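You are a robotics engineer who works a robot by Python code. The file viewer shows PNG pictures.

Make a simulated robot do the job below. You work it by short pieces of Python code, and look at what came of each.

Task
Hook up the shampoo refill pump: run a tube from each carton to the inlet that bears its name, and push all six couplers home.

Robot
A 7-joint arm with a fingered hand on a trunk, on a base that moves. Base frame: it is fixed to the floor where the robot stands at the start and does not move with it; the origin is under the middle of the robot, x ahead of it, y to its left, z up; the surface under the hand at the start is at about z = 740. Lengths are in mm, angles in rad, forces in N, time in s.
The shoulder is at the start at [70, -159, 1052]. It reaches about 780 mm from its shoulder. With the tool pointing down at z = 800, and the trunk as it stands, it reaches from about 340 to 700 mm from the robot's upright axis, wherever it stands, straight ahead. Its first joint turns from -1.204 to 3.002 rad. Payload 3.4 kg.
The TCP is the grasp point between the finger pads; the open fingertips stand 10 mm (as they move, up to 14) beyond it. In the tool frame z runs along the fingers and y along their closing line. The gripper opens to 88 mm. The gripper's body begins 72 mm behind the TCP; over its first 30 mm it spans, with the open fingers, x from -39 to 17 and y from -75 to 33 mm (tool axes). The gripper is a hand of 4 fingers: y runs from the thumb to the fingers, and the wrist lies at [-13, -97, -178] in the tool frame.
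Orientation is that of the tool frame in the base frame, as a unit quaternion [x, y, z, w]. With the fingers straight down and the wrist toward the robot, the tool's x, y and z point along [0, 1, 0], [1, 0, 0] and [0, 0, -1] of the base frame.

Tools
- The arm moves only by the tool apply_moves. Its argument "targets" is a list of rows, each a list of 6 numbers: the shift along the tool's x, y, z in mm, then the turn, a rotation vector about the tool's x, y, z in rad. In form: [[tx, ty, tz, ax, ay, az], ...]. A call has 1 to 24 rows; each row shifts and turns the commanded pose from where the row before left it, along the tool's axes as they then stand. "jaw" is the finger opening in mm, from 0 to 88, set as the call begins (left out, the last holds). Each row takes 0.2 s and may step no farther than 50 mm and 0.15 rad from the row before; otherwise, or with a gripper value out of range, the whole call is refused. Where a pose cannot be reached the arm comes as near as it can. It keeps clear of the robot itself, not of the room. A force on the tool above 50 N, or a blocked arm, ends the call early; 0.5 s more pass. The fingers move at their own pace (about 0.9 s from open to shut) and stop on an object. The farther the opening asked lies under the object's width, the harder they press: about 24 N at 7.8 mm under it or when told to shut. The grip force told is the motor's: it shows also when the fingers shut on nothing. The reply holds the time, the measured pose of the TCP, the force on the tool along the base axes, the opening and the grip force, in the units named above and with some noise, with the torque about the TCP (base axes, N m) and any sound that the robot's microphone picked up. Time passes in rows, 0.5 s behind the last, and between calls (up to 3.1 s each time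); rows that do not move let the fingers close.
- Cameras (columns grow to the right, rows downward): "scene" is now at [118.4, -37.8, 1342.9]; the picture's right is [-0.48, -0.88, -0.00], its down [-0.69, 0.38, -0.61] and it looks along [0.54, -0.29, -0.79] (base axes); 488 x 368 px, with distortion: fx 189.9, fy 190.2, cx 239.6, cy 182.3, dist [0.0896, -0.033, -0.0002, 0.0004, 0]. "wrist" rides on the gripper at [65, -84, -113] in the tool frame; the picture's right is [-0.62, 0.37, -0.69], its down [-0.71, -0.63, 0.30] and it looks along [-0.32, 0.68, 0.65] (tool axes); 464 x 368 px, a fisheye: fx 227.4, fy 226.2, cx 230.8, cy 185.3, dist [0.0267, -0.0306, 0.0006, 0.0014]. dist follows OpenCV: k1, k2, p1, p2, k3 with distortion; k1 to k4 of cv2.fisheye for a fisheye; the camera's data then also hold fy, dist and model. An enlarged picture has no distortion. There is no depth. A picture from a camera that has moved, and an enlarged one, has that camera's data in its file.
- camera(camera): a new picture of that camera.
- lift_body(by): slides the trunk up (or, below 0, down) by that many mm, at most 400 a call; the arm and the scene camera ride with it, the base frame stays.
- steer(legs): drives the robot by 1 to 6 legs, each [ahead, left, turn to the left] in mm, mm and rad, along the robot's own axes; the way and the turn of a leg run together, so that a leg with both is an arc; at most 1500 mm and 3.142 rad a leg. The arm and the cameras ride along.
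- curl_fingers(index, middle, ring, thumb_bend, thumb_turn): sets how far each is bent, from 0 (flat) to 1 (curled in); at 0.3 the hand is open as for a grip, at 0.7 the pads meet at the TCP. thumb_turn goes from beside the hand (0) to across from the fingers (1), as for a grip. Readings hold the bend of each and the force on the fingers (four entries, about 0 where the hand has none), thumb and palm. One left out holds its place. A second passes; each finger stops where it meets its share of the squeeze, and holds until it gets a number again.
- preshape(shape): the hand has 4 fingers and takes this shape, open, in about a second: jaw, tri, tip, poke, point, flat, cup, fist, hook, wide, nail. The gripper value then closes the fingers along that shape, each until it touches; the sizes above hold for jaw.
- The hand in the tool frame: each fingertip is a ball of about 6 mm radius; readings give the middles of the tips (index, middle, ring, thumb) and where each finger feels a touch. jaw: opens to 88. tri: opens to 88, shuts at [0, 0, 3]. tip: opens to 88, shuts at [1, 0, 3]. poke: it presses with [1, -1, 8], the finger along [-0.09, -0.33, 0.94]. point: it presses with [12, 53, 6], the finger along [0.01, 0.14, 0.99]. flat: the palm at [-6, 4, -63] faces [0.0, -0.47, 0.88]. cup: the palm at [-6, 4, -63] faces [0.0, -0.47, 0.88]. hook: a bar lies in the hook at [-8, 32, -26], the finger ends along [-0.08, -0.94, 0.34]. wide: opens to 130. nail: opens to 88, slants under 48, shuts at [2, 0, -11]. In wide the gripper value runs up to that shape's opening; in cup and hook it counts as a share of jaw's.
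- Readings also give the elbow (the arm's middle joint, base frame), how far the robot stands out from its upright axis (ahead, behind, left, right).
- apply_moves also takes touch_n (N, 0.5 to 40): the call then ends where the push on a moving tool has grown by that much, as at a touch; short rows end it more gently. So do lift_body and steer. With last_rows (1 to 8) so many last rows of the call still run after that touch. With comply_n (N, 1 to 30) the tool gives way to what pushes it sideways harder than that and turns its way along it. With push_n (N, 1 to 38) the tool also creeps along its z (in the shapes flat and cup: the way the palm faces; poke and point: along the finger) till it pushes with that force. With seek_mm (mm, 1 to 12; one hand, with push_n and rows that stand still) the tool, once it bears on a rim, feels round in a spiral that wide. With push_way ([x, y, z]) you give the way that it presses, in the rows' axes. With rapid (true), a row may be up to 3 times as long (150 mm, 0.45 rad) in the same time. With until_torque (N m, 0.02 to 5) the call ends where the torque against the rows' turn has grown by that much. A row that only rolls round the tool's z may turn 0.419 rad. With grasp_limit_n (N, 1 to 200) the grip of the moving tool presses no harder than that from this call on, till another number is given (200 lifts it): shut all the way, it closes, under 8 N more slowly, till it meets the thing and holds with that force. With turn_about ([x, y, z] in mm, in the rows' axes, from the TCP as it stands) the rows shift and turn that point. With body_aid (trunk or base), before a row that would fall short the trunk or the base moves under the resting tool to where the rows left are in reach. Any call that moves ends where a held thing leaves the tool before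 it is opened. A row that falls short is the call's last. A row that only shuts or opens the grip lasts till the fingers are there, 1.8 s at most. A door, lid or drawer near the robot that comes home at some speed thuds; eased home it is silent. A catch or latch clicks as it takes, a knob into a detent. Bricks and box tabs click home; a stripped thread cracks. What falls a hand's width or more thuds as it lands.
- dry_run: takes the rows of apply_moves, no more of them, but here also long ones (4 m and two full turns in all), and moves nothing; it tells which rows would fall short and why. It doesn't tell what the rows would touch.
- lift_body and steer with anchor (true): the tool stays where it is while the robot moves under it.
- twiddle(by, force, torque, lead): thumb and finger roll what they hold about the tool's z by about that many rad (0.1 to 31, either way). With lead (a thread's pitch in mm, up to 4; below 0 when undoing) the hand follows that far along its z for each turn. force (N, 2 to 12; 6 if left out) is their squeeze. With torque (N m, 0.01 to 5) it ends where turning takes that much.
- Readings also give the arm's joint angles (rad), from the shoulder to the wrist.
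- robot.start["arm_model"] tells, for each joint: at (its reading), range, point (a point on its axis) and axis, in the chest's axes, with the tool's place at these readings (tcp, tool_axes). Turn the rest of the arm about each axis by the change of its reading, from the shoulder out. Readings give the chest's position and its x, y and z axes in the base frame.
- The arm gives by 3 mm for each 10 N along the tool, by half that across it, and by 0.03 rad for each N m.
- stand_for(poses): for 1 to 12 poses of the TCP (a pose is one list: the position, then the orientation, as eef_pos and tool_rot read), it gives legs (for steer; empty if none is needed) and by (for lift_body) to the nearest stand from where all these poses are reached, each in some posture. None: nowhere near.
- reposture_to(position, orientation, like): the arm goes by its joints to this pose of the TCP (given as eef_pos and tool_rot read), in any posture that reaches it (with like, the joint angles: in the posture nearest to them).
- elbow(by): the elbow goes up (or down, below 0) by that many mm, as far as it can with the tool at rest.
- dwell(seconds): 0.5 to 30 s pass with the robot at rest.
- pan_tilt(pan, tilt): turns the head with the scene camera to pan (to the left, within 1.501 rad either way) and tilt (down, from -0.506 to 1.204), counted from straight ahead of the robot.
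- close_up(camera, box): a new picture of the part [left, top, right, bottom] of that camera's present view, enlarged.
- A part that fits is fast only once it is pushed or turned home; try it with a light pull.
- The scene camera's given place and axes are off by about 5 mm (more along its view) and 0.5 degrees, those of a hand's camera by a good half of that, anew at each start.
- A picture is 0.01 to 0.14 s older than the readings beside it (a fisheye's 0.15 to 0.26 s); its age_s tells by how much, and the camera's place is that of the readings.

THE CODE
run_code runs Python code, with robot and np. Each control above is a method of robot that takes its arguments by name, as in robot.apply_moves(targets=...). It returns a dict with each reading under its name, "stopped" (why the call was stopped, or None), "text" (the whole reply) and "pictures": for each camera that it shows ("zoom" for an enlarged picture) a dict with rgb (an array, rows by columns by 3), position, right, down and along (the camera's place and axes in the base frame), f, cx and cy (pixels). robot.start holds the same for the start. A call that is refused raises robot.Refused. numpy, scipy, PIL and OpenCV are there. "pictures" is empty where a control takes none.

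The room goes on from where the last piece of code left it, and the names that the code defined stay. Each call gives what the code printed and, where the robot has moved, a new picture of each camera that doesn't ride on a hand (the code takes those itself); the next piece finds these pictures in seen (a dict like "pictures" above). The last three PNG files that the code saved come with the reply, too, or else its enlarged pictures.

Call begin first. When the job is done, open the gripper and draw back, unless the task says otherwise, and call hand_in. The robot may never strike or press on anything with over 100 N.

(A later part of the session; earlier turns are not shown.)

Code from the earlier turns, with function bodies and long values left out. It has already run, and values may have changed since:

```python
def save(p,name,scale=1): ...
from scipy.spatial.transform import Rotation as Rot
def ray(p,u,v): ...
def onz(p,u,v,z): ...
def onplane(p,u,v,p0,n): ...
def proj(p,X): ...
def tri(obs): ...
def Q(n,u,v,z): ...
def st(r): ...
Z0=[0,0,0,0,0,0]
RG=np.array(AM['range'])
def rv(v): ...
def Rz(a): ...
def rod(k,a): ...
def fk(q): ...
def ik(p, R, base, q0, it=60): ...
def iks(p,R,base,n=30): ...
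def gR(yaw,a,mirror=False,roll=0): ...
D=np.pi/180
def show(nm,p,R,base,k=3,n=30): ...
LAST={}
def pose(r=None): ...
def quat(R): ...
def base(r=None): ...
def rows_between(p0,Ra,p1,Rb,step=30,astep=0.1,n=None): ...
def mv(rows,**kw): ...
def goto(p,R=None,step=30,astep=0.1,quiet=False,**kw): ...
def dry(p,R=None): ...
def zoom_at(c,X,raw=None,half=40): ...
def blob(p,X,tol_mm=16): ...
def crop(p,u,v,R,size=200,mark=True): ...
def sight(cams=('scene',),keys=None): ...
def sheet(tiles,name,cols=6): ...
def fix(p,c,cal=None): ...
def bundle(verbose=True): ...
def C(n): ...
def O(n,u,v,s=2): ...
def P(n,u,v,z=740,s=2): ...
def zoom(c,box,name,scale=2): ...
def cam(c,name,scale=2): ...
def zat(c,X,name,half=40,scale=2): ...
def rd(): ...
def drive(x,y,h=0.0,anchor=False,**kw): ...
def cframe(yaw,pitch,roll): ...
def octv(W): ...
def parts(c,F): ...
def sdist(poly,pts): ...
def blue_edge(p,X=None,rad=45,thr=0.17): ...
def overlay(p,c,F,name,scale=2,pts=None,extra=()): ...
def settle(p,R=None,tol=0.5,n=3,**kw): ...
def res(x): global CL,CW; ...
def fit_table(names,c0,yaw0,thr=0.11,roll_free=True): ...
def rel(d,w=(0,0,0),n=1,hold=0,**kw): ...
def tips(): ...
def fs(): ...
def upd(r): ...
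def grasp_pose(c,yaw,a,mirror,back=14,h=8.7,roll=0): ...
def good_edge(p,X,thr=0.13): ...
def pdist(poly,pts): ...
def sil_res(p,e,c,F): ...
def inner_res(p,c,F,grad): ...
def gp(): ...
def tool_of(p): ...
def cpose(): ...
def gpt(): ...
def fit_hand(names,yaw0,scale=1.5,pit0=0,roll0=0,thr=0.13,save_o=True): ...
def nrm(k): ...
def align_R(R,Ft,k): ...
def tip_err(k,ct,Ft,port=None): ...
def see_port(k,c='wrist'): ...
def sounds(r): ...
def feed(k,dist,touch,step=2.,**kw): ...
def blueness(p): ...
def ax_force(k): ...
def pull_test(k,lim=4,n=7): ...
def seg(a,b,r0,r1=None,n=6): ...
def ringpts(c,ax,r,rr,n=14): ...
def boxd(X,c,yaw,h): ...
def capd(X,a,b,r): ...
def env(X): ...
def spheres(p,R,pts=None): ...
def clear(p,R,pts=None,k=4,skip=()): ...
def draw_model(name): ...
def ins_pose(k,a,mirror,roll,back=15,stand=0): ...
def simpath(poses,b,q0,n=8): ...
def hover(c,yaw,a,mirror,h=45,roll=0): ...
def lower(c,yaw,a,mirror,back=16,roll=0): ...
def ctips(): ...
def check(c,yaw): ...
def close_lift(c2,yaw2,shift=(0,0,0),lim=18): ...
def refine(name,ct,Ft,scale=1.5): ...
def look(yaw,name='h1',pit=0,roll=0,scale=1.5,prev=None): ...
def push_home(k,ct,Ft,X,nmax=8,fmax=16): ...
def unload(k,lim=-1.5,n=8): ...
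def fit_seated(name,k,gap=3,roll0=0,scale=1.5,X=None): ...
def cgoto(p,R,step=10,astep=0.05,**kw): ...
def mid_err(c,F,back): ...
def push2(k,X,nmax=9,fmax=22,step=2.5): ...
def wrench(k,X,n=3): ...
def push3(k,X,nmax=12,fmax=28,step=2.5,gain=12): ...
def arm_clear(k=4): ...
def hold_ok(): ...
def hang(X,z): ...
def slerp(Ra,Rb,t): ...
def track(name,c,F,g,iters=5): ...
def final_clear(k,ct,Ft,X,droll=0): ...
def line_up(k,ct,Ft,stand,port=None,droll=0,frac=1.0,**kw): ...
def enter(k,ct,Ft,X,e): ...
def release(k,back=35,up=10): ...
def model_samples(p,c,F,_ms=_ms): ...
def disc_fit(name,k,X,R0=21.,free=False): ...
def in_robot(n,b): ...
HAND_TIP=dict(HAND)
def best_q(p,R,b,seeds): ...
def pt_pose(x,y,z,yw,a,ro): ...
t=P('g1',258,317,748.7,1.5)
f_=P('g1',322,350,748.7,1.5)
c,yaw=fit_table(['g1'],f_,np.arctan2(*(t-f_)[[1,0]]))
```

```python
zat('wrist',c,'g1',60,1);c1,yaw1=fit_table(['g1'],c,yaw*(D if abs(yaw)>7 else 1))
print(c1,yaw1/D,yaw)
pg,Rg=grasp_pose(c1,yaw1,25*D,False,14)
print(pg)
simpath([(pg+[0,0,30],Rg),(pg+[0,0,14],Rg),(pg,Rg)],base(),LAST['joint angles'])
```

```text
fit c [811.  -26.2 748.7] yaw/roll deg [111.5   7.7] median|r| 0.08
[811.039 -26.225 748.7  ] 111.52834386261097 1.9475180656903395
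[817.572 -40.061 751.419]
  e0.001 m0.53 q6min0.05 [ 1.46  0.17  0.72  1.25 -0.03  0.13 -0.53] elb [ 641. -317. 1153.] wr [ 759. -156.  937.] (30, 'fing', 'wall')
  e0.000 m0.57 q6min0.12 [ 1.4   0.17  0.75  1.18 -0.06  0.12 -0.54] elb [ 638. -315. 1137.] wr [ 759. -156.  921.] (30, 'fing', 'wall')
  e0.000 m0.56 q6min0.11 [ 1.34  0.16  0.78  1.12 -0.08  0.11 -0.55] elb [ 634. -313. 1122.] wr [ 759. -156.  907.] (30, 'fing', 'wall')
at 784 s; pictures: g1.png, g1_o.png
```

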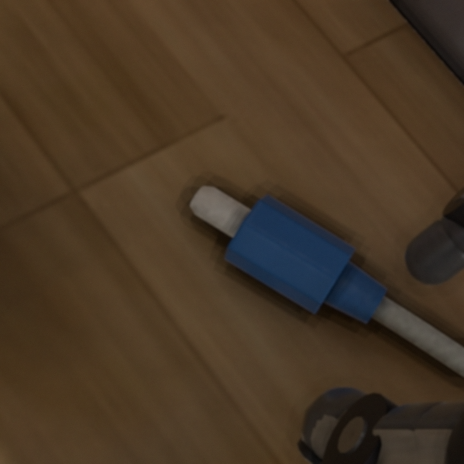

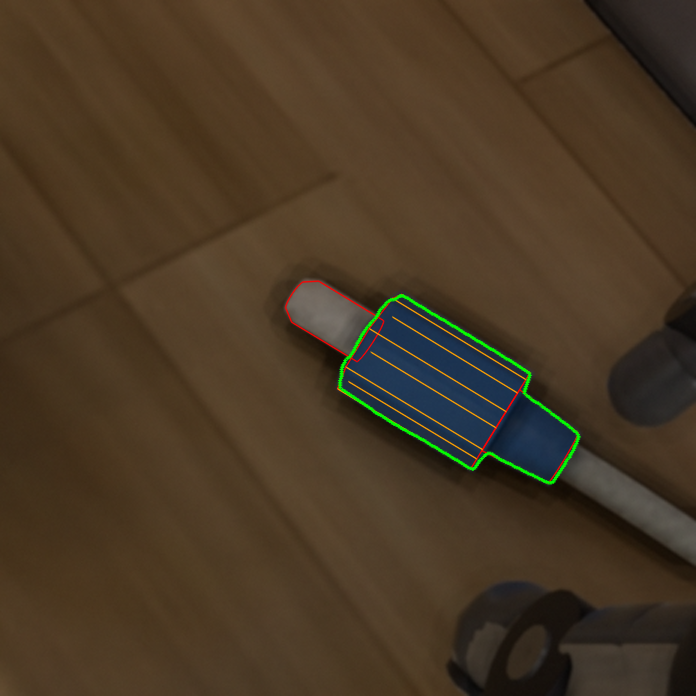

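```python
c,yaw=c1,yaw1
cgoto(pg+[0,0,30],Rg,step=6,astep=0.03);print(arm_clear(),LAST['joint angles'])
c2,yaw2=lower(c,yaw,25*D,False,back=14)
print(((ctips()-c)@cframe(yaw,0,0))[[0,1,3]].round(1));print(arm_clear())
```

```text
err [-1.4 -2.4  1.9] F [0.15, 0.38, -0.25]
[(31, 'fing', 'wall'), (32, 'cam', 'cO'), (32, 'palm', 'wall'), (37, 'ring', 'wall')] [1.471, 0.183, 0.724, 1.269, -0.035, 0.141, -0.52]
stopped in row 5: the force on the tool changed by as much as was asked; the commanded pose now lies on the row's line, as far along as the tool got
tcp [816.4, -40.2, 751.2] F [-0.31, -0.11, 1.71] open 31.3 grip 0.2 ff [0.1, 0.0, 0.1, 0.0, 2.4, 0.0] tips [[0.3, 21.0, 3.2], [-6.8, -3.1, -40.6], [-20.5, -5.3, -45.5], [0.5, -21.8, 2.2]] touch [None, None, None, [-4.9, -23.9, 8.6]]
fit c [809.5 -27.2 748.7] yaw/roll deg [111.8   7.3] median|r| 0.24
[[-13.9 -22.8  -1.5]
 [-38.7   1.3  35.3]
 [-14.   20.   -0.5]]
[[-14.1 -21.1  -1.5]
 [-39.1   3.   35.3]
 [-14.5  21.7  -0.5]]
[(13, 'fing', 'table'), (16, 'ring', 'table'), (17, 'thumb', 'table'), (31, 'cam', 'cO')]
at 791 s; pictures: scene, g2.png, g2_o.png
```

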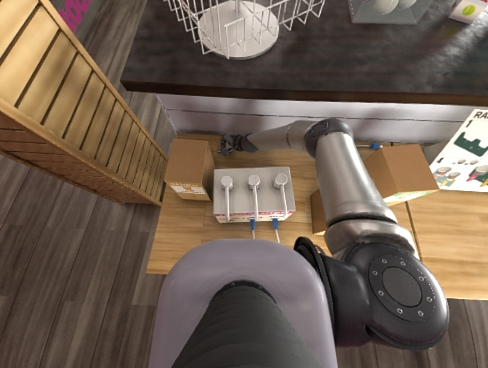

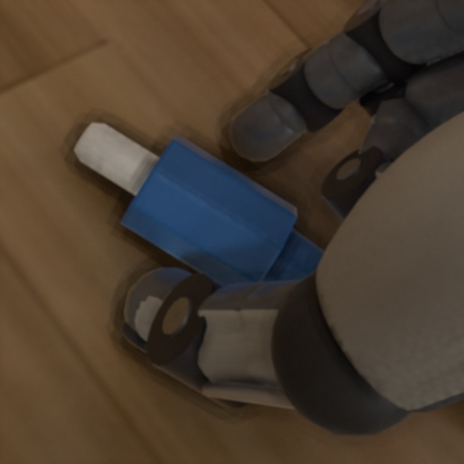

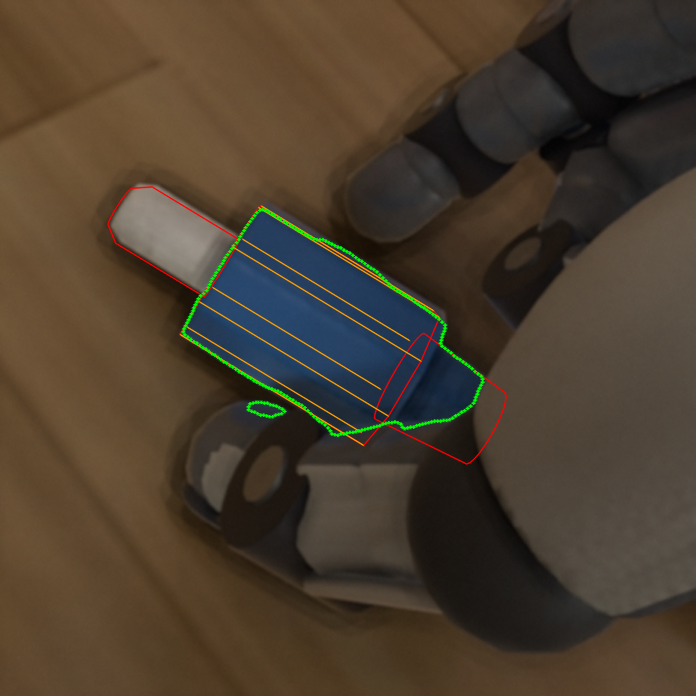

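```python
rel([0,0,0.5]);rd()
mv([Z0]*6,jaw=0,grasp_limit_n=17);rd();fs();print(((ctips()-c)@cframe(yaw,0,0))[[0,3]].round(1))
r=rel([0,0,15],n=3);print(r['stopped']);upd(robot.dwell(seconds=1.5));fs();print(hold_ok())
p0,R=cpose();zat('wrist',p0,'h1',60,1)
```

```text
tcp [817.8, -39.3, 750.7] F [0.36, 0.04, 0.11] open 13.5 grip 7.7 ff [6.3, 0.0, 0.1, 0.0, 6.5, 0.0] tips [[1.3, 11.0, 2.9], [-6.4, -1.6, -49.1], [-20.9, -3.9, -54.8], [1.0, -15.0, 2.3]] touch [[1.4, 6.8, 3.6], None, None, [1.0, -10.8, 2.6]]
[[-13.1 -11.2  -1. ]
 [-13.7  14.8  -0.6]]
None
tcp [817.8, -41.9, 766.2] F [-0.03, 0.2, -0.07] open 13.5 grip 7.4 ff [6.1, 0.1, 0.0, 0.0, 6.1, 0.0] tips [[1.3, 11.0, 2.9], [-6.4, -1.6, -49.1], [-22.0, -4.6, -55.1], [1.0, -15.0, 2.3]] touch [[1.4, 7.3, 3.1], None, None, [0.2, -11.1, 2.9]]
True
at 797 s; pictures: scene, h1.png
```

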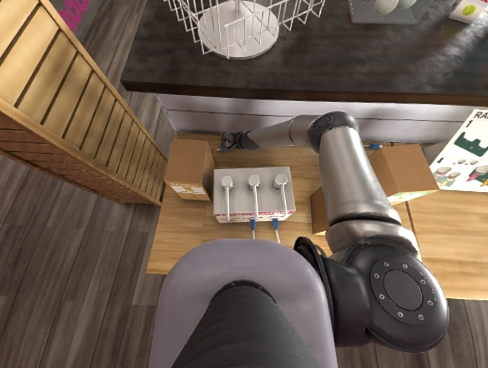

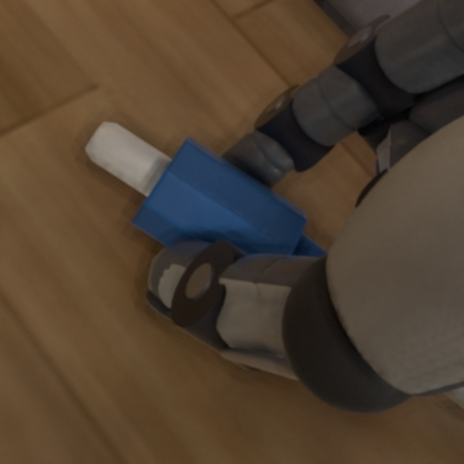

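```python
b=base();q=LAST['joint angles'];p0,R0=pose()
print(robot.start['text'][:600] if 'text' in robot.start else '')
W=[((800,-70,850),R0),((775,-100,940),R0)]
q1=simpath(W,b,q)
# search high poses
for dz in (200,300,400):
  bb=(b[0],b[1],b[2],b[3]+dz);res=[]
  for yw in (60,90,110,130):
    for a in (25,45,65,80):
      for roll in (-30,0,30):
        R=gR(yw*D,a*D,False,roll*D)
        q2,e,pts=ik(np.array([765,-350,1480.]),R,bb,q1)
        if e<2e-3:
            m=np.minimum(q2-RG[:,0],RG[:,1]-q2).min()
            res.append((round(m,2),yw,a,roll,q2.round(2).tolist(),clear([765,-350,1480.],R,pts,1)[0]))
  print(dz);[print('  ',x) for x in sorted(res)[::-1][:6]]
```

```text
time_s: 0.0
eef_pos: [457.7, 15.7, 1195.0]
tool_rot: [0.707, 0.707, 0.0, 0.0]
ft_force: [-0.6, 0.1, -0.5]
torque: [-0.01, 0.01, 0.0]
opening: 87.9
grasp_force: 0.1
shape: jaw
bend: [0.3, 0.3, 0.3, 0.3, 0.97]
finger forces: [0.0, 0.0, 0.1, 0.0, 0.1, 0.0]
fingertips: [[5.0, 49.1, 1.5], [-9.0, 50.5, 2.8], [-22.6, 50.1, 0.4], [0.3, -49.3, 1.3]]
joint angles: [2.625, 0.365, 1.272, 1.471, 1.965, 1.473, -2.112]
elbow: [210.2, -230.9, 1285.0]
trunk travel left (down, up): [-675.0, 165.0]
robot x, y, heading: [-1.4, -2.4, -0.006]
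stands out: [521.0, 225.0, 226.0, 305.0]
chest position: [0.5, -1.1, 1052
  e0.001 m0.02 q6min0.21 [ 2.   -0.38  0.31  1.6   1.08  0.47 -0.68] elb [ 604. -177. 1287.] wr [ 703.  -83. 1028.] (15, 'palm', 'wall')
  e0.001 m0.03 q6min0.41 [ 2.36 -0.29  0.39  1.92  1.12  0.41 -0.7 ] elb [ 566. -201. 1374.] wr [ 678. -113. 1118.] (29, 'palm', 'counter')
200
   (np.float64(0.3), 130, 45, 30, [2.64, -0.1, -0.53, 1.12, 0.42, -1.64, -0.56], (257, 'fing', 'rack'))
   (np.float64(0.27), 110, 45, 30, [2.66, -0.13, -0.59, 1.18, 0.46, -1.6, -0.27], (272, 'fing', 'rack'))
   (np.float64(0.26), 130, 80, 0, [2.7, 0.38, -0.29, 1.21, 0.64, -1.63, -0.41], (266, 'fing', 'rack'))
   (np.float64(0.26), 110, 65, 30, [2.6, 0.02, -0.59, 1.11, 0.6, -1.75, -0.11], (276, 'fing', 'rack'))
   (np.float64(0.26), 90, 65, 30, [2.7, -0.04, -0.65, 1.3, 0.65, -1.61, 0.14], (286, 'fing', 'rack'))
   (np.float64(0.23), 60, 25, 30, [2.74, 0.37, 0.35, 1.22, 2.45, 1.72, -2.09], (235, 'fore', 'rack'))
300
   (np.float64(0.45), 110, 80, 30, [2.52, 0.11, -0.55, 1.37, 0.72, -1.56, -0.17], (277, 'fing', 'rack'))
   (np.float64(0.4), 130, 65, 30, [2.47, -0.01, -0.54, 1.24, 0.58, -1.6, -0.5], (264, 'fing', 'rack'))
   (np.float64(0.37), 110, 65, 30, [2.54, -0.03, -0.59, 1.4, 0.66, -1.48, -0.27], (276, 'fing', 'rack'))
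   (np.float64(0.33), 130, 80, 0, [2.64, 0.5, -0.23, 1.41, 0.55, -1.39, -0.57], (266, 'fing', 'rack'))
   (np.float64(0.33), 90, 65, 30, [2.63, -0.07, -0.62, 1.56, 0.73, -1.35, -0.03], (286, 'fing', 'rack'))
   (np.float64(0.31), 90, 80, 30, [2.66, 0.07, -0.59, 1.61, 0.8, -1.35, 0.02], (287, 'fing', 'rack'))
400
   (np.float64(0.66), 130, 80, -30, [2.31, 1.24, 0.41, 1.54, 0.17, -1.05, -0.84], (272, 'fing', 'rack'))
   (np.float64(0.56), 110, 80, 30, [2.37, 0.16, -0.5, 1.47, 0.77, -1.34, -0.31], (277, 'fing', 'rack'))
   (np.float64(0.5), 130, 80, 0, [2.47, 0.66, -0.1, 1.47, 0.43, -1.18, -0.66], (266, 'fing', 'rack'))
   (np.float64(0.48), 130, 80, 30, [2.24, 0.13, -0.47, 1.25, 0.67, -1.53, -0.48], (268, 'fing', 'rack'))
   (np.float64(0.47), 90, 80, 30, [2.5, 0.15, -0.53, 1.7, 0.89, -1.13, -0.16], (287, 'fing', 'rack'))
   (np.float64(0.39), 130, 65, 30, [2.33, -0.01, -0.52, 1.39, 0.65, -1.36, -0.62], (264, 'fing', 'rack'))
at 797 s; pictures: none, as the robot has not moved
```

```python
def path_eval(poses,b,q0,n=8):
    q=np.array(q0,float);p0,Ra=fk(q)[:2];p0=Rz(b[2])@p0+[b[0],b[1],b[3]];Ra=Rz(b[2])@Ra
    worst=0;mm=9;m6=9;cl=(999,);jump=0
    for p,R in poses:
        p=np.array(p,float);w=Rot.from_matrix(Ra.T@R).as_rotvec()
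        for i in range(1,n+1):
            pi,Ri=p0+(p-p0)*i/n,Ra@rv(w*i/n);qq=q
            q,e,pts=ik(pi,Ri,b,q);worst=max(worst,e);mm=min(mm,np.minimum(q-RG[:,0],RG[:,1]-q).min());m6=min(m6,abs(q[5]));jump=max(jump,np.abs(q-qq).max())
            if worst>5e-3: return None
            cl=min(cl,clear(pi,Ri,pts,1,skip=[(a,'table') for a in('fing','thumb','ring')])[0])
        p0,Ra=p,R
    return round(float(mm),2),round(float(m6),2),cl,round(float(jump),2),q
print(RG.round(2))
res=[]
for yw in (60,90,110,130):
  for a in (25,40):
    for roll in (-10,0,10,20):
      for y1 in (-100,-160):
        R=gR(yw*D,a*D,False,roll*D)
        o=path_eval([((790,-70,800),slerp(R0,R,0.3)),((765,y1,950),R)],b,q,5)
        if o: res.append((o[2][0],o[0],o[1],o[3],yw,a,roll,y1,o[2],o[4].round(2).tolist()))
for x in sorted(res)[::-1][:14]: print(x)
```

```text
[[-1.15  2.97]
 [-0.4   2.57]
 [-2.57  2.57]
 [ 0.03  2.51]
 [-2.86  2.86]
 [-2.01  2.01]
 [-3.    3.  ]]
(21, 0.03, 0.27, 0.25, 90, 40, 0, -100, (21, 'palm', 'wall'), [2.37, -0.17, 0.44, 1.98, 1.21, 0.47, -0.4])
(21, 0.03, 0.27, 0.25, 90, 40, 0, -160, (21, 'palm', 'wall'), [2.39, -0.02, 0.35, 2.09, 0.95, 0.46, -0.3])
(21, 0.02, 0.29, 0.24, 90, 25, -10, -100, (21, 'palm', 'wall'), [2.32, -0.29, 0.54, 1.95, 1.29, 0.84, -0.47])
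(21, 0.02, 0.29, 0.24, 90, 25, -10, -160, (21, 'palm', 'wall'), [2.36, -0.19, 0.43, 2.1, 1.08, 0.8, -0.35])
(21, 0.02, 0.27, 0.27, 90, 25, 0, -100, (21, 'palm', 'wall'), [2.33, -0.25, 0.53, 1.86, 1.56, 0.72, -0.81])
(21, 0.02, 0.27, 0.27, 90, 25, 0, -160, (21, 'palm', 'wall'), [2.39, -0.17, 0.41, 2.01, 1.38, 0.62, -0.7])
(21, 0.02, 0.26, 0.47, 60, 25, 20, -100, (21, 'palm', 'wall'), [2.13, -0.1, 0.62, 1.5, 2.17, 1.06, -1.12])
(21, 0.02, 0.26, 0.47, 60, 25, 20, -160, (21, 'palm', 'wall'), [2.2, 0.03, 0.54, 1.66, 2.11, 0.97, -1.14])
(21, 0.02, 0.26, 0.36, 60, 40, 20, -100, (21, 'palm', 'wall'), [2.21, 0.01, 0.59, 1.72, 2.05, 0.76, -0.88])
(21, 0.02, 0.26, 0.36, 60, 40, 20, -160, (21, 'palm', 'wall'), [2.27, 0.13, 0.48, 1.84, 2.0, 0.69, -0.93])
(20, 0.14, 0.26, 0.18, 110, 40, -10, -100, (20, 'palm', 'wall'), [2.25, 0.1, 0.49, 2.09, 0.5, 0.63, -0.29])
(20, 0.14, 0.26, 0.18, 110, 40, -10, -160, (20, 'palm', 'wall'), [2.29, 0.28, 0.37, 2.18, 0.31, 0.6, -0.29])
(20, 0.05, 0.28, 0.21, 110, 25, -10, -100, (20, 'palm', 'wall'), [2.34, -0.2, 0.47, 2.06, 0.81, 0.71, -0.39])
(20, 0.05, 0.28, 0.21, 110, 25, -10, -160, (20, 'palm', 'wall'), [2.35, -0.05, 0.36, 2.18, 0.59, 0.72, -0.32])
at 797 s; pictures: none, as the robot has not moved
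```

```python
Rm=gR(110*D,40*D,False,-10*D)
for p,f in (((805,-62,800),.25),((785,-110,870),.6),((765,-170,950),1)):
    goto(p,slerp(R0,Rm,f),step=10,astep=0.03);rd();print(arm_clear(3),hold_ok(),LAST['mean force'])
    if not hold_ok(): break
cam('wrist','w1',1);
b=base();q=LAST['joint angles'];print(b,LAST['trunk travel left (down, up)'])
```

```text
at [804.6 -61.8 795.8] err [-0.4  0.2 -4.2] aerr 0.003 F [0.3, 0.7, -0.3] q [ 1.43  0.36  0.85  1.41 -0.17  0.18 -0.56] elb [ 632. -364. 1148.]
[(39, 'cam', 'pump'), (41, 'fore', 'pump'), (44, 'fing', 'wall')] True [-0.35, 0.31, 0.18]
at [ 784.7 -109.2  871.9] err [-0.3  0.8  1.9] aerr 0.008 F [-0.3, 0.2, -0.7] q [ 1.56  0.69  0.9   1.74 -0.25  0.16 -0.58] elb [ 601. -449. 1184.]
[(58, 'flange', 'pump'), (60, 'fore', 'pump'), (63, 'fore', 'spout')] True [0.43, 0.32, -0.25]
at [ 762.6 -167.2  948.9] err [-2.4  2.8 -1.1] aerr 0.010 F [0.0, 0.7, -0.9] q [ 1.74  1.02  0.88  1.98 -0.29  0.04 -0.6 ] elb [ 542. -521. 1217.]
[(46, 'palm', 'counter'), (49, 'fing', 'counter'), (52, 'ring', 'counter')] True [0.14, -0.02, 0.01]
(288.0, -147.6, 0.050322952768960906, 1203.7) [-827.0, 13.0]
at 806 s; pictures: scene, w1.png
```

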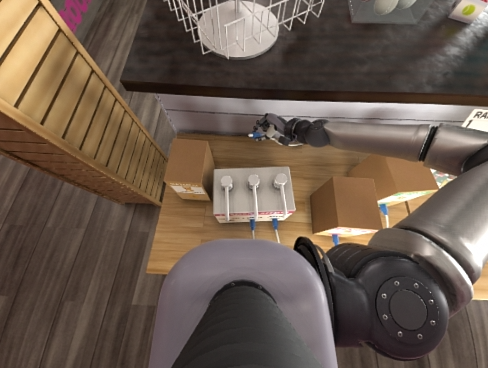

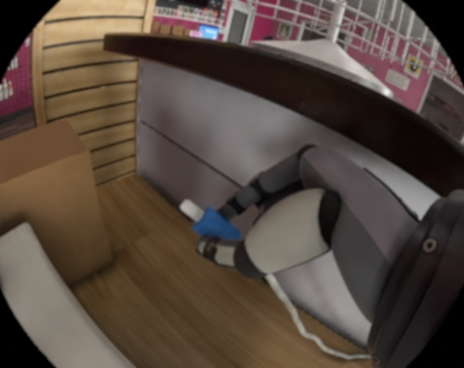

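```python
p0,R0=pose();res=[]
for yw in (40,60,80,100,120):
  for a in (45,65,85,105):
    for roll in (-40,-15,10,35):
        R=gR(yw*D,a*D,False,roll*D)
        o=path_eval([((760,-200,1100),slerp(R0,R,0.3)),((765,-340,1480),R)],b,q,6)
        if o: res.append((o[0],o[1],o[3],yw,a,roll,o[2],o[4].round(2).tolist()))
print(len(res))
for x in sorted(res)[::-1][:20]: print(x)
```

```text
0
at 806 s; pictures: none, as the robot has not moved
```

```python
rng=np.random.default_rng(0)
seeds=[q,[2.6,-0.1,-0.5,1.1,0.4,-1.6,-0.5],[2.7,.4,.35,1.2,2.4,1.7,-2.1],[2.5,1.0,0.3,1.2,0,-1,-0.6],[2.6,0.4,1.2,1.4,2,1.5,-2]]
for pos in ((765,-340,1470),(765,-250,1440)):
  res=[]
  for yw in (0,30,60,90,120):
    for a in (45,70,95,120):
      for roll in (-60,-30,0,30):
        R=gR(yw*D,a*D,False,roll*D);best=None
        for s in seeds[:4]:
            q2,e,pts=ik(np.array(pos,float),R,b,np.array(s,float))
            if e<2e-3:
                m=np.minimum(q2-RG[:,0],RG[:,1]-q2).min()
                if best is None or m>best[0]: best=(round(float(m),2),yw,a,roll,q2.round(2).tolist())
        if best: res.append(best)
  print(pos,len(res));[print('  ',x) for x in sorted(res)[::-1][:22]]
```

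```text
(765, -340, 1470) 56
   (0.51, 120, 120, -60, [2.26, 0.93, 1.22, 0.88, 0.35, -1.5, -0.29])
   (0.28, 120, 120, -30, [2.42, 0.75, 0.84, 0.66, 0.4, -1.73, 0.14])
   (0.27, 120, 95, -30, [2.69, 0.71, 0.6, 0.77, 0.18, -1.6, 0.01])
   (0.21, 120, 95, -60, [2.75, 1.05, 0.77, 1.21, 0.19, -1.14, -0.37])
   (0.2, 90, 120, 30, [2.76, 0.56, 0.16, 0.76, 0.45, -1.8, 1.07])
   (0.19, 90, 120, -60, [2.78, 1.26, 0.87, 1.5, 0.07, -0.79, -0.2])
   (0.19, 90, 70, 0, [2.78, 0.28, 0.1, 0.53, -0.01, -1.81, 0.42])
   (0.18, 90, 45, 0, [2.73, -0.01, -0.42, 0.48, 0.18, -1.83, 0.14])
   (0.15, 90, 95, 0, [2.82, 0.17, -0.57, 0.81, 0.9, -1.78, 0.3])
   (0.12, 60, 95, 30, [2.85, 0.2, -0.41, 0.77, 0.61, -1.84, 1.08])
   (0.11, 60, 70, 0, [2.85, -0.16, -0.81, 0.88, 0.65, -1.68, 0.55])
   (0.1, 90, 45, -60, [2.87, 1.1, 1.21, 1.95, 1.17, 1.26, -1.84])
   (0.1, 0, 70, 0, [2.83, -0.3, -0.7, 0.83, 0.18, -1.77, 1.61])
   (0.09, 30, 95, -60, [2.88, 1.02, 1.14, 2.07, 0.91, 1.49, -1.17])
   (0.08, 60, 70, -60, [2.88, 1.06, 1.18, 1.99, 1.08, 1.37, -1.51])
   (0.08, 30, 70, 0, [2.88, -0.29, -0.8, 0.96, 0.45, -1.63, 1.04])
   (0.08, 0, 45, -60, [2.74, -0.32, -0.02, 0.99, 1.91, 1.91, -1.4])
   (0.07, 0, 70, 30, [2.84, -0.03, -0.55, 0.71, 0.39, -1.94, 1.83])
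   (0.05, 90, 70, -60, [2.91, 1.27, 1.13, 1.87, 1.55, 0.89, -2.08])
   (0.04, 90, 120, 0, [2.93, 0.27, -0.47, 1.13, 1.08, -1.64, 0.31])
   (0.04, 60, 120, -60, [2.91, -0.36, -0.99, 1.93, 2.17, -1.53, -0.88])
   (0.04, 0, 120, 30, [2.93, 0.92, 1.13, 1.78, 1.58, 1.54, 0.14])
(765, -250, 1440) 62
   (0.76, 120, 120, -60, [2.2, 0.98, 1.3, 1.26, 0.32, -1.17, -0.4])
   (0.47, 120, 120, -30, [2.5, 0.83, 0.88, 1.14, 0.33, -1.34, 0.06])
   (0.34, 90, 120, -60, [2.63, 1.25, 1.0, 1.77, 0.08, -0.48, -0.25])
   (0.33, 120, 120, 0, [2.55, 0.59, 0.59, 0.88, 0.42, -1.67, 0.47])
   (0.27, 120, 95, -60, [2.7, 1.07, 0.87, 1.54, 0.16, -0.81, -0.38])
   (0.19, 0, 120, 30, [2.78, 0.75, 1.28, 1.86, 1.55, 1.58, 0.42])
   (0.18, 120, 70, 0, [2.67, 0.23, 0.36, 0.57, 0.04, -1.83, 0.16])
   (0.17, 120, 95, 0, [2.59, 0.37, 0.43, 0.62, 0.28, -1.84, 0.33])
   (0.17, 90, 45, 0, [2.8, 0.2, 0.66, 0.82, 2.43, 1.75, -2.48])
   (0.16, 60, 45, 0, [2.81, -0.2, -0.19, 0.69, -0.07, -1.82, 0.82])
   (0.16, 0, 120, 0, [2.8, 0.66, 1.21, 1.91, 1.37, 1.71, 0.1])
   (0.15, 120, 95, -30, [2.81, 0.73, 0.59, 1.21, 0.17, -1.23, 0.03])
   (0.14, 120, 45, 0, [2.83, -0.2, -0.48, 0.8, 0.55, -1.69, -0.27])
   (0.13, 120, 70, -30, [2.84, 0.81, 0.9, 1.34, 2.61, 1.15, -2.8])
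   (0.13, 90, 70, 0, [2.83, 0.43, 0.71, 0.98, 2.64, 1.59, -2.31])
   (0.13, 0, 120, -30, [2.84, 0.6, 1.11, 2.01, 1.13, 1.76, -0.22])
   (0.11, 120, 70, -60, [2.86, 1.17, 0.94, 1.79, 2.42, 0.56, -2.84])
   (0.11, 60, 95, -60, [2.86, 1.12, 1.11, 2.17, 1.01, 0.99, -1.2])
   (0.1, 90, 120, 30, [2.86, 0.07, -0.44, 1.21, 1.1, -1.75, 0.74])
   (0.09, 30, 70, 30, [2.87, -0.03, -0.22, 0.85, 0.32, -1.85, 1.54])
   (0.08, 0, 120, -60, [2.89, 0.59, 0.98, 2.14, 0.86, 1.73, -0.55])
   (0.08, 0, 70, 0, [2.89, 0.07, 0.55, 0.96, 2.38, 1.9, -0.84])
at 806 s; pictures: none, as the robot has not moved
```

```python
res=[]
for yw,a,roll in ((120,120,-60),(120,120,-45),(120,120,-30),(120,105,-40),(130,110,-30),(130,125,-30),(110,120,-45)):
  for f1,f2 in ((.15,.55),(.3,.7),(.45,.85)):
    R=gR(yw*D,a*D,False,roll*D)
    o=path_eval([((760,-180,1100),slerp(R0,R,f1)),((760,-240,1300),slerp(R0,R,f2)),((765,-330,1470),R)],b,q,6)
    if o: res.append((o[0],o[1],o[3],yw,a,roll,f1,f2,o[2],o[4].round(2).tolist()))
for x in sorted(res)[::-1]: print(x)
```

```text
(0.35, 0.0, 0.17, 120, 120, -60, 0.45, 0.85, (20, 'palm', 'counter'), [2.38, 0.9, 0.98, 0.93, 0.51, -1.49, -0.36])
(0.28, 0.01, 0.2, 120, 120, -45, 0.45, 0.85, (21, 'palm', 'counter'), [2.47, 0.83, 0.81, 0.85, 0.5, -1.57, -0.13])
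(0.22, 0.0, 0.23, 120, 120, -30, 0.45, 0.85, (22, 'palm', 'counter'), [2.49, 0.72, 0.67, 0.72, 0.52, -1.7, 0.09])
(0.16, 0.01, 0.2, 110, 120, -45, 0.45, 0.85, (22, 'palm', 'counter'), [2.67, 0.93, 0.67, 1.1, 0.44, -1.33, -0.15])
(0.07, 0.02, 0.23, 120, 105, -40, 0.45, 0.85, (22, 'palm', 'counter'), [2.69, 0.78, 0.56, 0.91, 0.4, -1.5, -0.13])
(0.06, 0.0, 0.25, 120, 120, -60, 0.3, 0.7, (22, 'palm', 'counter'), [2.47, 0.86, 0.78, 0.93, 0.65, -1.53, -0.42])
(0.05, 0.0, 0.27, 120, 120, -45, 0.3, 0.7, (23, 'palm', 'counter'), [2.52, 0.78, 0.64, 0.85, 0.63, -1.6, -0.18])
(0.04, 0.01, 0.29, 120, 120, -30, 0.3, 0.7, (23, 'palm', 'counter'), [2.53, 0.68, 0.52, 0.72, 0.64, -1.73, 0.05])
at 806 s; pictures: none, as the robot has not moved
```

```python
RH=gR(120*D,120*D,False,-50*D)
for p,f in (((742,-175,990),.1),((742,-185,1110),.45),((755,-240,1250),.75)):
    r=goto(p,slerp(R0,RH,f),step=12,astep=0.04);rd();print(arm_clear(3),hold_ok(),LAST['mean force'])
    if not hold_ok() or r['stopped'] or np.linalg.norm(pose()[0]-p)>10: break
cam('wrist','w1',1);cam('scene','s1');
```

```text
at [ 744.  -176.   991.9] err [ 2.  -1.   1.9] aerr 0.005 F [0.7, 0.3, 0.0] q [ 1.62  1.19  1.09  2.02 -0.28 -0.18 -0.65] elb [ 504. -545. 1197.]
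[(57, 'palm', 'counter'), (59, 'fing', 'counter'), (62, 'ring', 'counter')] False [-0.24, -0.16, -0.28]
at 813 s; pictures: scene, w1.png, s1.png
```

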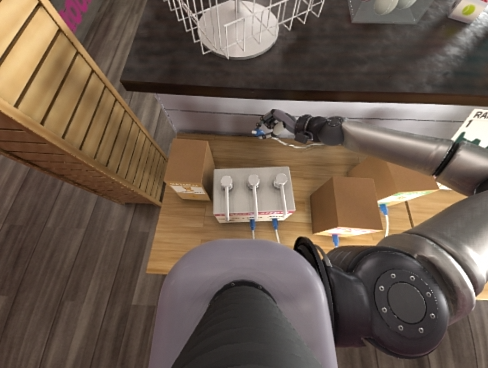

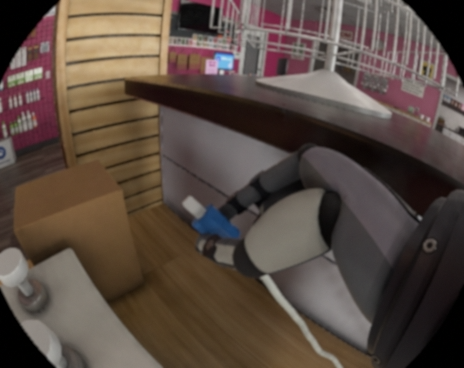

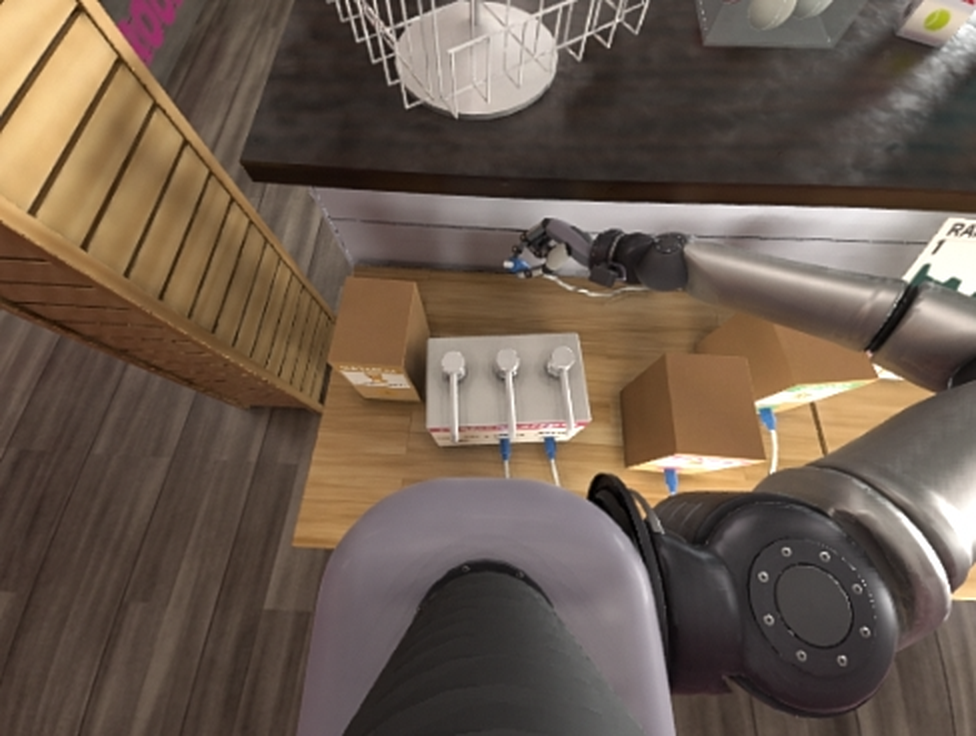

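```python
rd();fs();p0_,R_=cpose();zat('wrist',p0_,'h1',50,1);print(LAST['text'])
```

```text
tcp [743.5, -174.6, 991.6] F [0.21, -0.26, -0.55] open 16.1 grip 7.7 ff [6.2, 0.0, 0.0, 0.0, 6.3, 0.1] tips [[1.4, 11.3, 3.3], [-6.4, -1.6, -49.1], [-22.0, -4.6, -55.1], [1.0, -14.6, 2.3]] touch [[0.6, 7.0, 3.4], None, None, [1.4, -9.1, 1.5]]
time_s: 813.8
eef_pos: [743.5, -174.6, 991.6]
tool_rot: [0.462, 0.786, 0.304, -0.277]
ft_force: [0.4, 0.1, -0.7]
mean force: [0.21, -0.26, -0.55]
torque: [0.0, 0.0, 0.01]
opening: 16.1
grasp_force: 7.7
shape: tip
bend: [0.66, 1.0, 1.0, 0.62, 1.0]
finger forces: [6.2, 0.0, 0.0, 0.0, 6.3, 0.1]
fingertips: [[1.4, 11.3, 3.3], [-6.4, -1.6, -49.1], [-22.0, -4.6, -55.1], [1.0, -14.6, 2.3]]
touch: [[0.6, 7.0, 3.4], -, -, [1.4, -9.1, 1.5]]
joint angles: [1.618, 1.19, 1.091, 2.025, -0.284, -0.169, -0.649]
elbow: [504.3, -543.7, 1196.1]
trunk travel left (down, up): [-827.0, 13.0]
robot x, y, heading: [287.6, -143.1, 0.052]
stands out: [505.0, 256.0, 264.0, 482.0]
chest position: [287.0, -147.5, 1204.0]
chest axes: [[0.9987, 0.0503, -0.0004], [-0.0503, 0.9987, 0.0015], [0.0005, -0.0015, 1.0]]
head pan, tilt: [0.002, 1.199]
at 814 s; pictures: scene, h1.png
```

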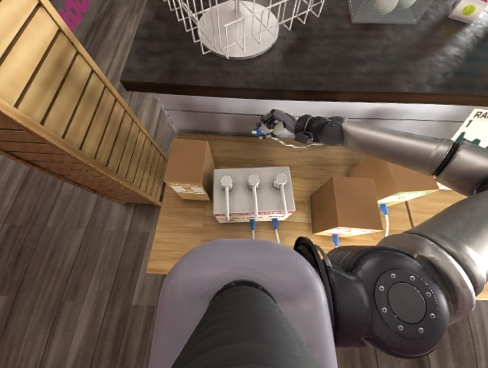

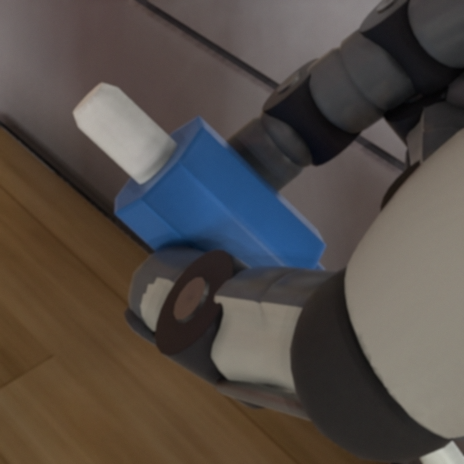

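```python
def hold_ok(): return LAST['grasp_force']>5 and 6<LAST['opening']<19.5 and LAST['finger forces'][4]>3
for p,f in (((742,-185,1110),.45),((755,-240,1250),.75)):
    r=goto(p,slerp(R0,RH,f),step=12,astep=0.04);rd();print(arm_clear(3),hold_ok(),LAST['mean force'],LAST['opening'])
    if not hold_ok() or r['stopped'] or np.linalg.norm(pose()[0]-p)>10: break
cam('wrist','w1',1);cam('scene','s1');
```

```text
at [ 742.1 -184.8 1110. ] err [0.1 0.2 0. ] aerr 0.005 F [-0.9, 0.2, -0.2] q [ 1.37  1.18  1.5   1.79  0.18 -0.8  -0.92] elb [ 506. -542. 1176.]
[(68, 'palm', 'counter'), (70, 'flange', 'counter'), (75, 'fore', 'counter')] True [-0.09, -0.37, -0.04] 16.2
at [ 757.8 -241.1 1251. ] err [ 2.8 -1.1  1. ] aerr 0.007 F [0.1, 0.0, 0.0] q [ 1.44  1.06  1.62  1.48  0.46 -1.29 -0.75] elb [ 536. -520. 1186.]
[(76, 'fore', 'counter'), (78, 'wrist', 'counter'), (103, 'flange', 'counter')] True [-0.23, 0.06, -0.26] 16.2
at 822 s; pictures: scene, w1.png, s1.png
```

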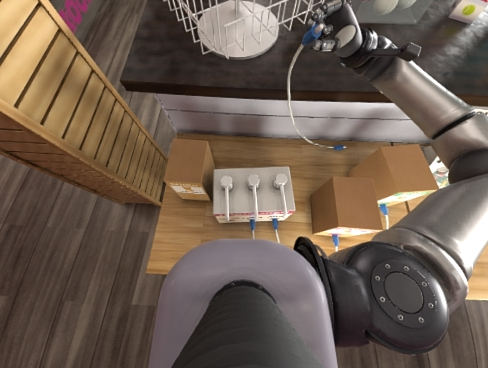

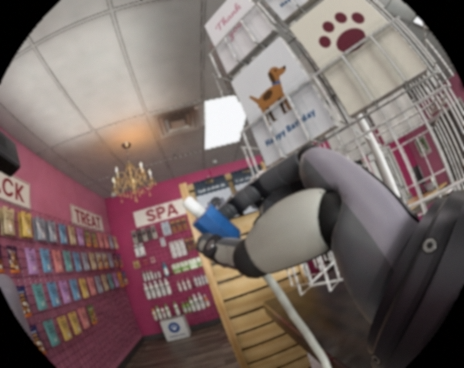

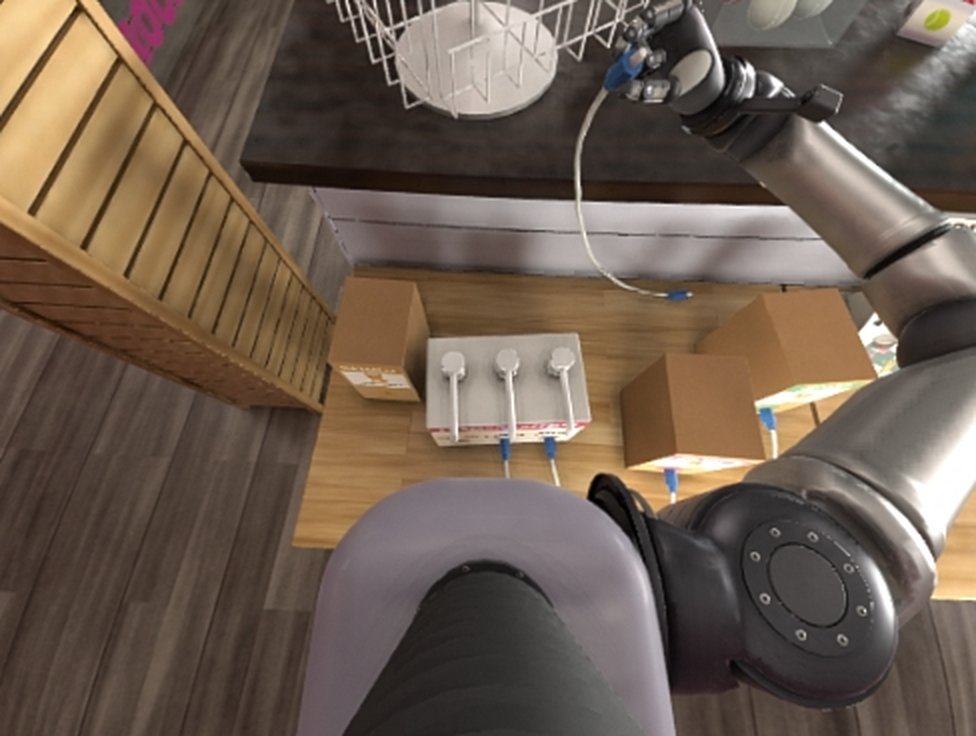

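```python
for p,f in (((765,-290,1370),.92),((765,-330,1475),1)):
    r=goto(p,slerp(R0,RH,f),step=8,astep=0.04);rd();print(arm_clear(3),hold_ok(),LAST['mean force'],LAST['opening'])
    if not hold_ok() or r['stopped'] or np.linalg.norm(pose()[0]-p)>10: break
upd(robot.dwell(seconds=4))
cam('scene','s1');print(hang((765,-330,830),830))
```

```text
at [ 765.5 -286.9 1369.9] err [ 0.5  3.1 -0.1] aerr 0.006 F [0.3, 0.6, -1.6] q [ 1.54  0.96  1.76  1.27  0.61 -1.43 -0.52] elb [ 559. -501. 1206.]
[(149, 'fore', 'counter'), (154, 'wrist', 'counter'), (192, 'flange', 'counter')] True [0.47, 0.58, -0.24] 15.2
at [ 765.7 -333.1 1474.5] err [ 0.7 -3.1 -0.5] aerr 0.006 F [0.0, 0.1, -1.0] q [ 1.71  0.86  1.81  1.04  0.71 -1.45 -0.27] elb [ 573. -485. 1241.]
[(223, 'fore', 'counter'), (227, 'upper', 'spout'), (228, 'upper', 'cP')] True [0.31, 0.37, -0.8] 13.9
[([803.0, -277.0, 830.0], 387)]
at 838 s; pictures: scene, s1.png
```

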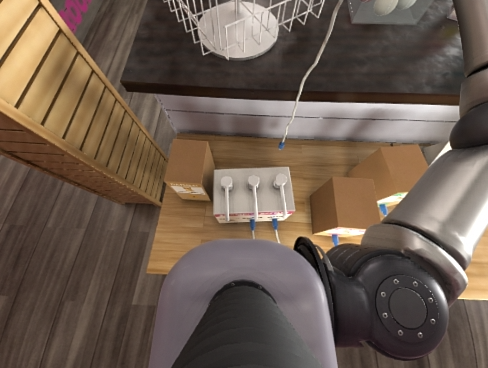

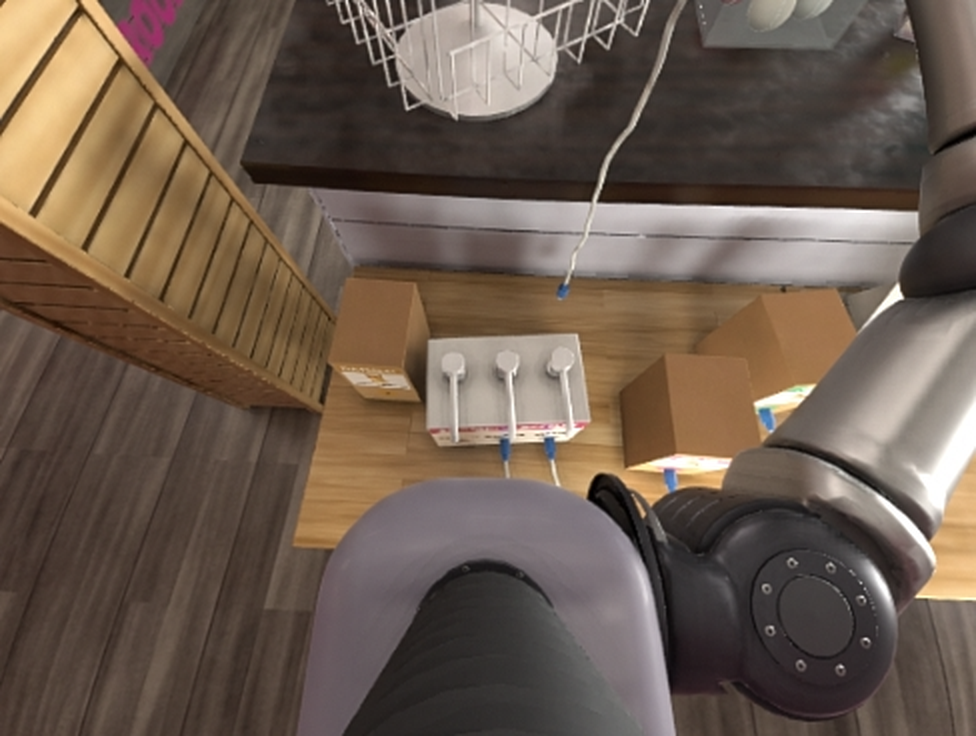

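```python
r=goto((765,-405,1478),RH,step=5);upd(robot.dwell(seconds=5));print(hold_ok())
for i in range(4):
    print(hang((800,-350,830),830));robot.dwell(seconds=0.5)
cam('scene','s1');
```

```text
at [ 765.6 -405.7 1477.5] err [ 0.6 -0.7 -0.5] aerr 0.008 F [-0.3, -0.1, 0.3] q [ 1.75  0.85  1.8   0.77  0.71 -1.62 -0.09] elb [ 574. -483. 1252.]
True
[([802.0, -353.0, 830.0], 418)]
[([801.0, -353.0, 830.0], 417)]
[([803.0, -355.0, 830.0], 423)]
[([805.0, -354.0, 830.0], 419)]
at 849 s; pictures: scene, s1.png
```

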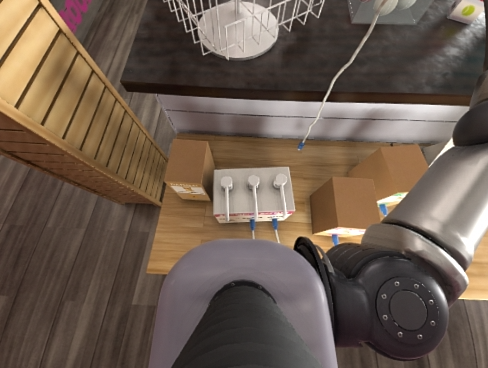

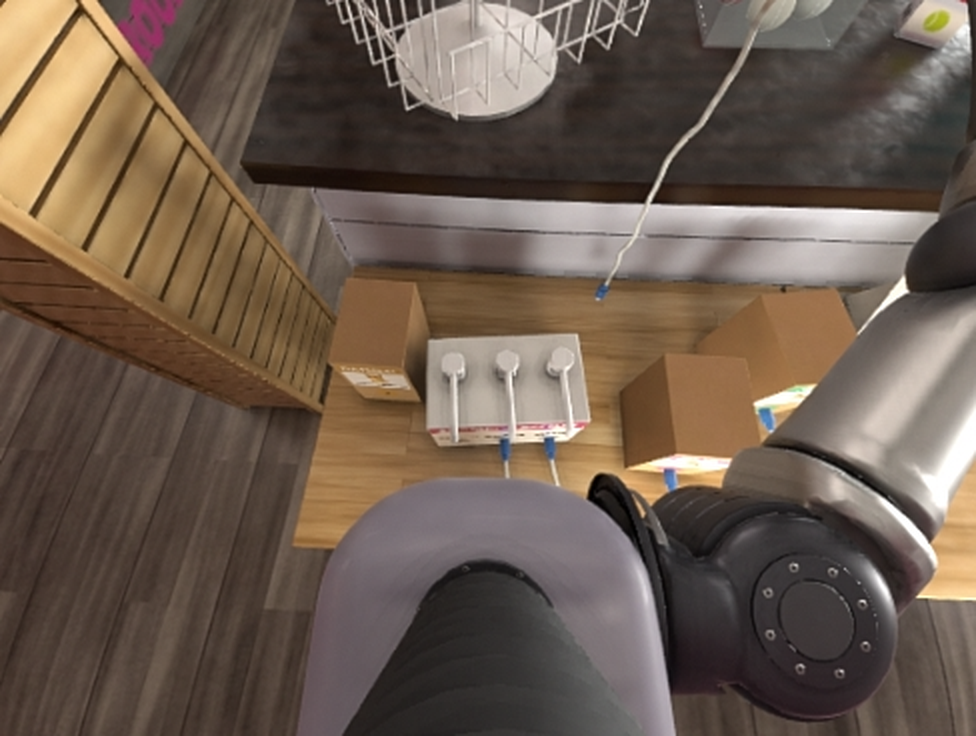

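```python
b=base();drive(b[0]-130,b[1],b[2],touch_n=5);upd(robot.dwell(seconds=2));print(hang((670,-350,830),830),hold_ok())
cam('scene','s1');
```

```text
base [ 161.7   -146.4      0.049 1206.5  ] tcp [637.9, -404.8, 1477.7]
[([690.0, -349.0, 830.0], 400), ([493.0, -250.0, 830.0], 506), ([487.0, -175.0, 830.0], 446)] True
at 855 s; pictures: scene, s1.png
```

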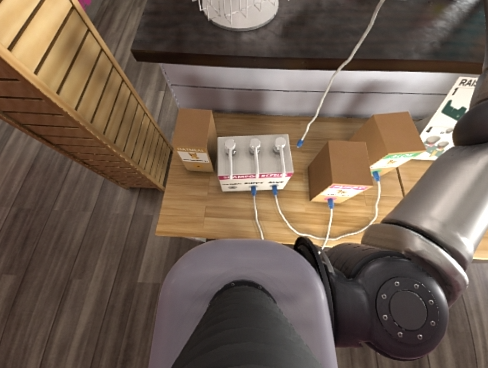

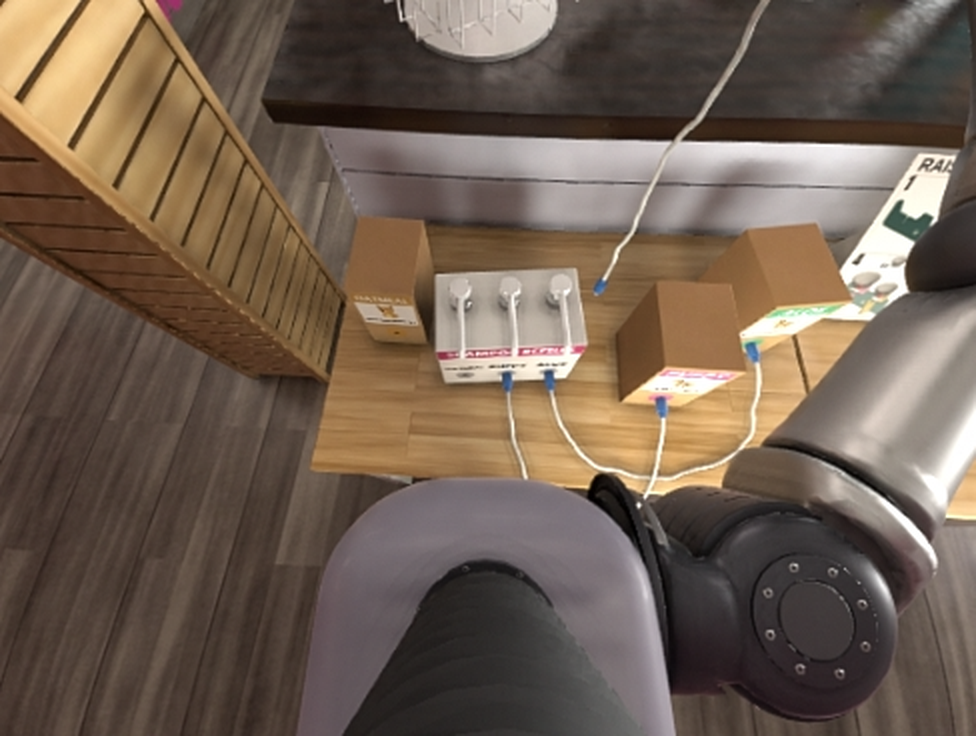

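```python
b=base();drive(b[0]-285,b[1]-3,b[2],touch_n=5);upd(robot.dwell(seconds=3));print(hang((400,-350,830),830),hold_ok())
cam('scene','s1');
```

```text
base [-117.6  -149.7     0.05 1206.5 ] tcp [360.0, -407.9, 1478.6]
[([477.0, -250.0, 830.0], 379), ([470.0, -175.0, 830.0], 380), ([436.0, -442.0, 830.0], 315), ([401.0, -352.0, 830.0], 387)] True
at 866 s; pictures: scene, s1.png
```

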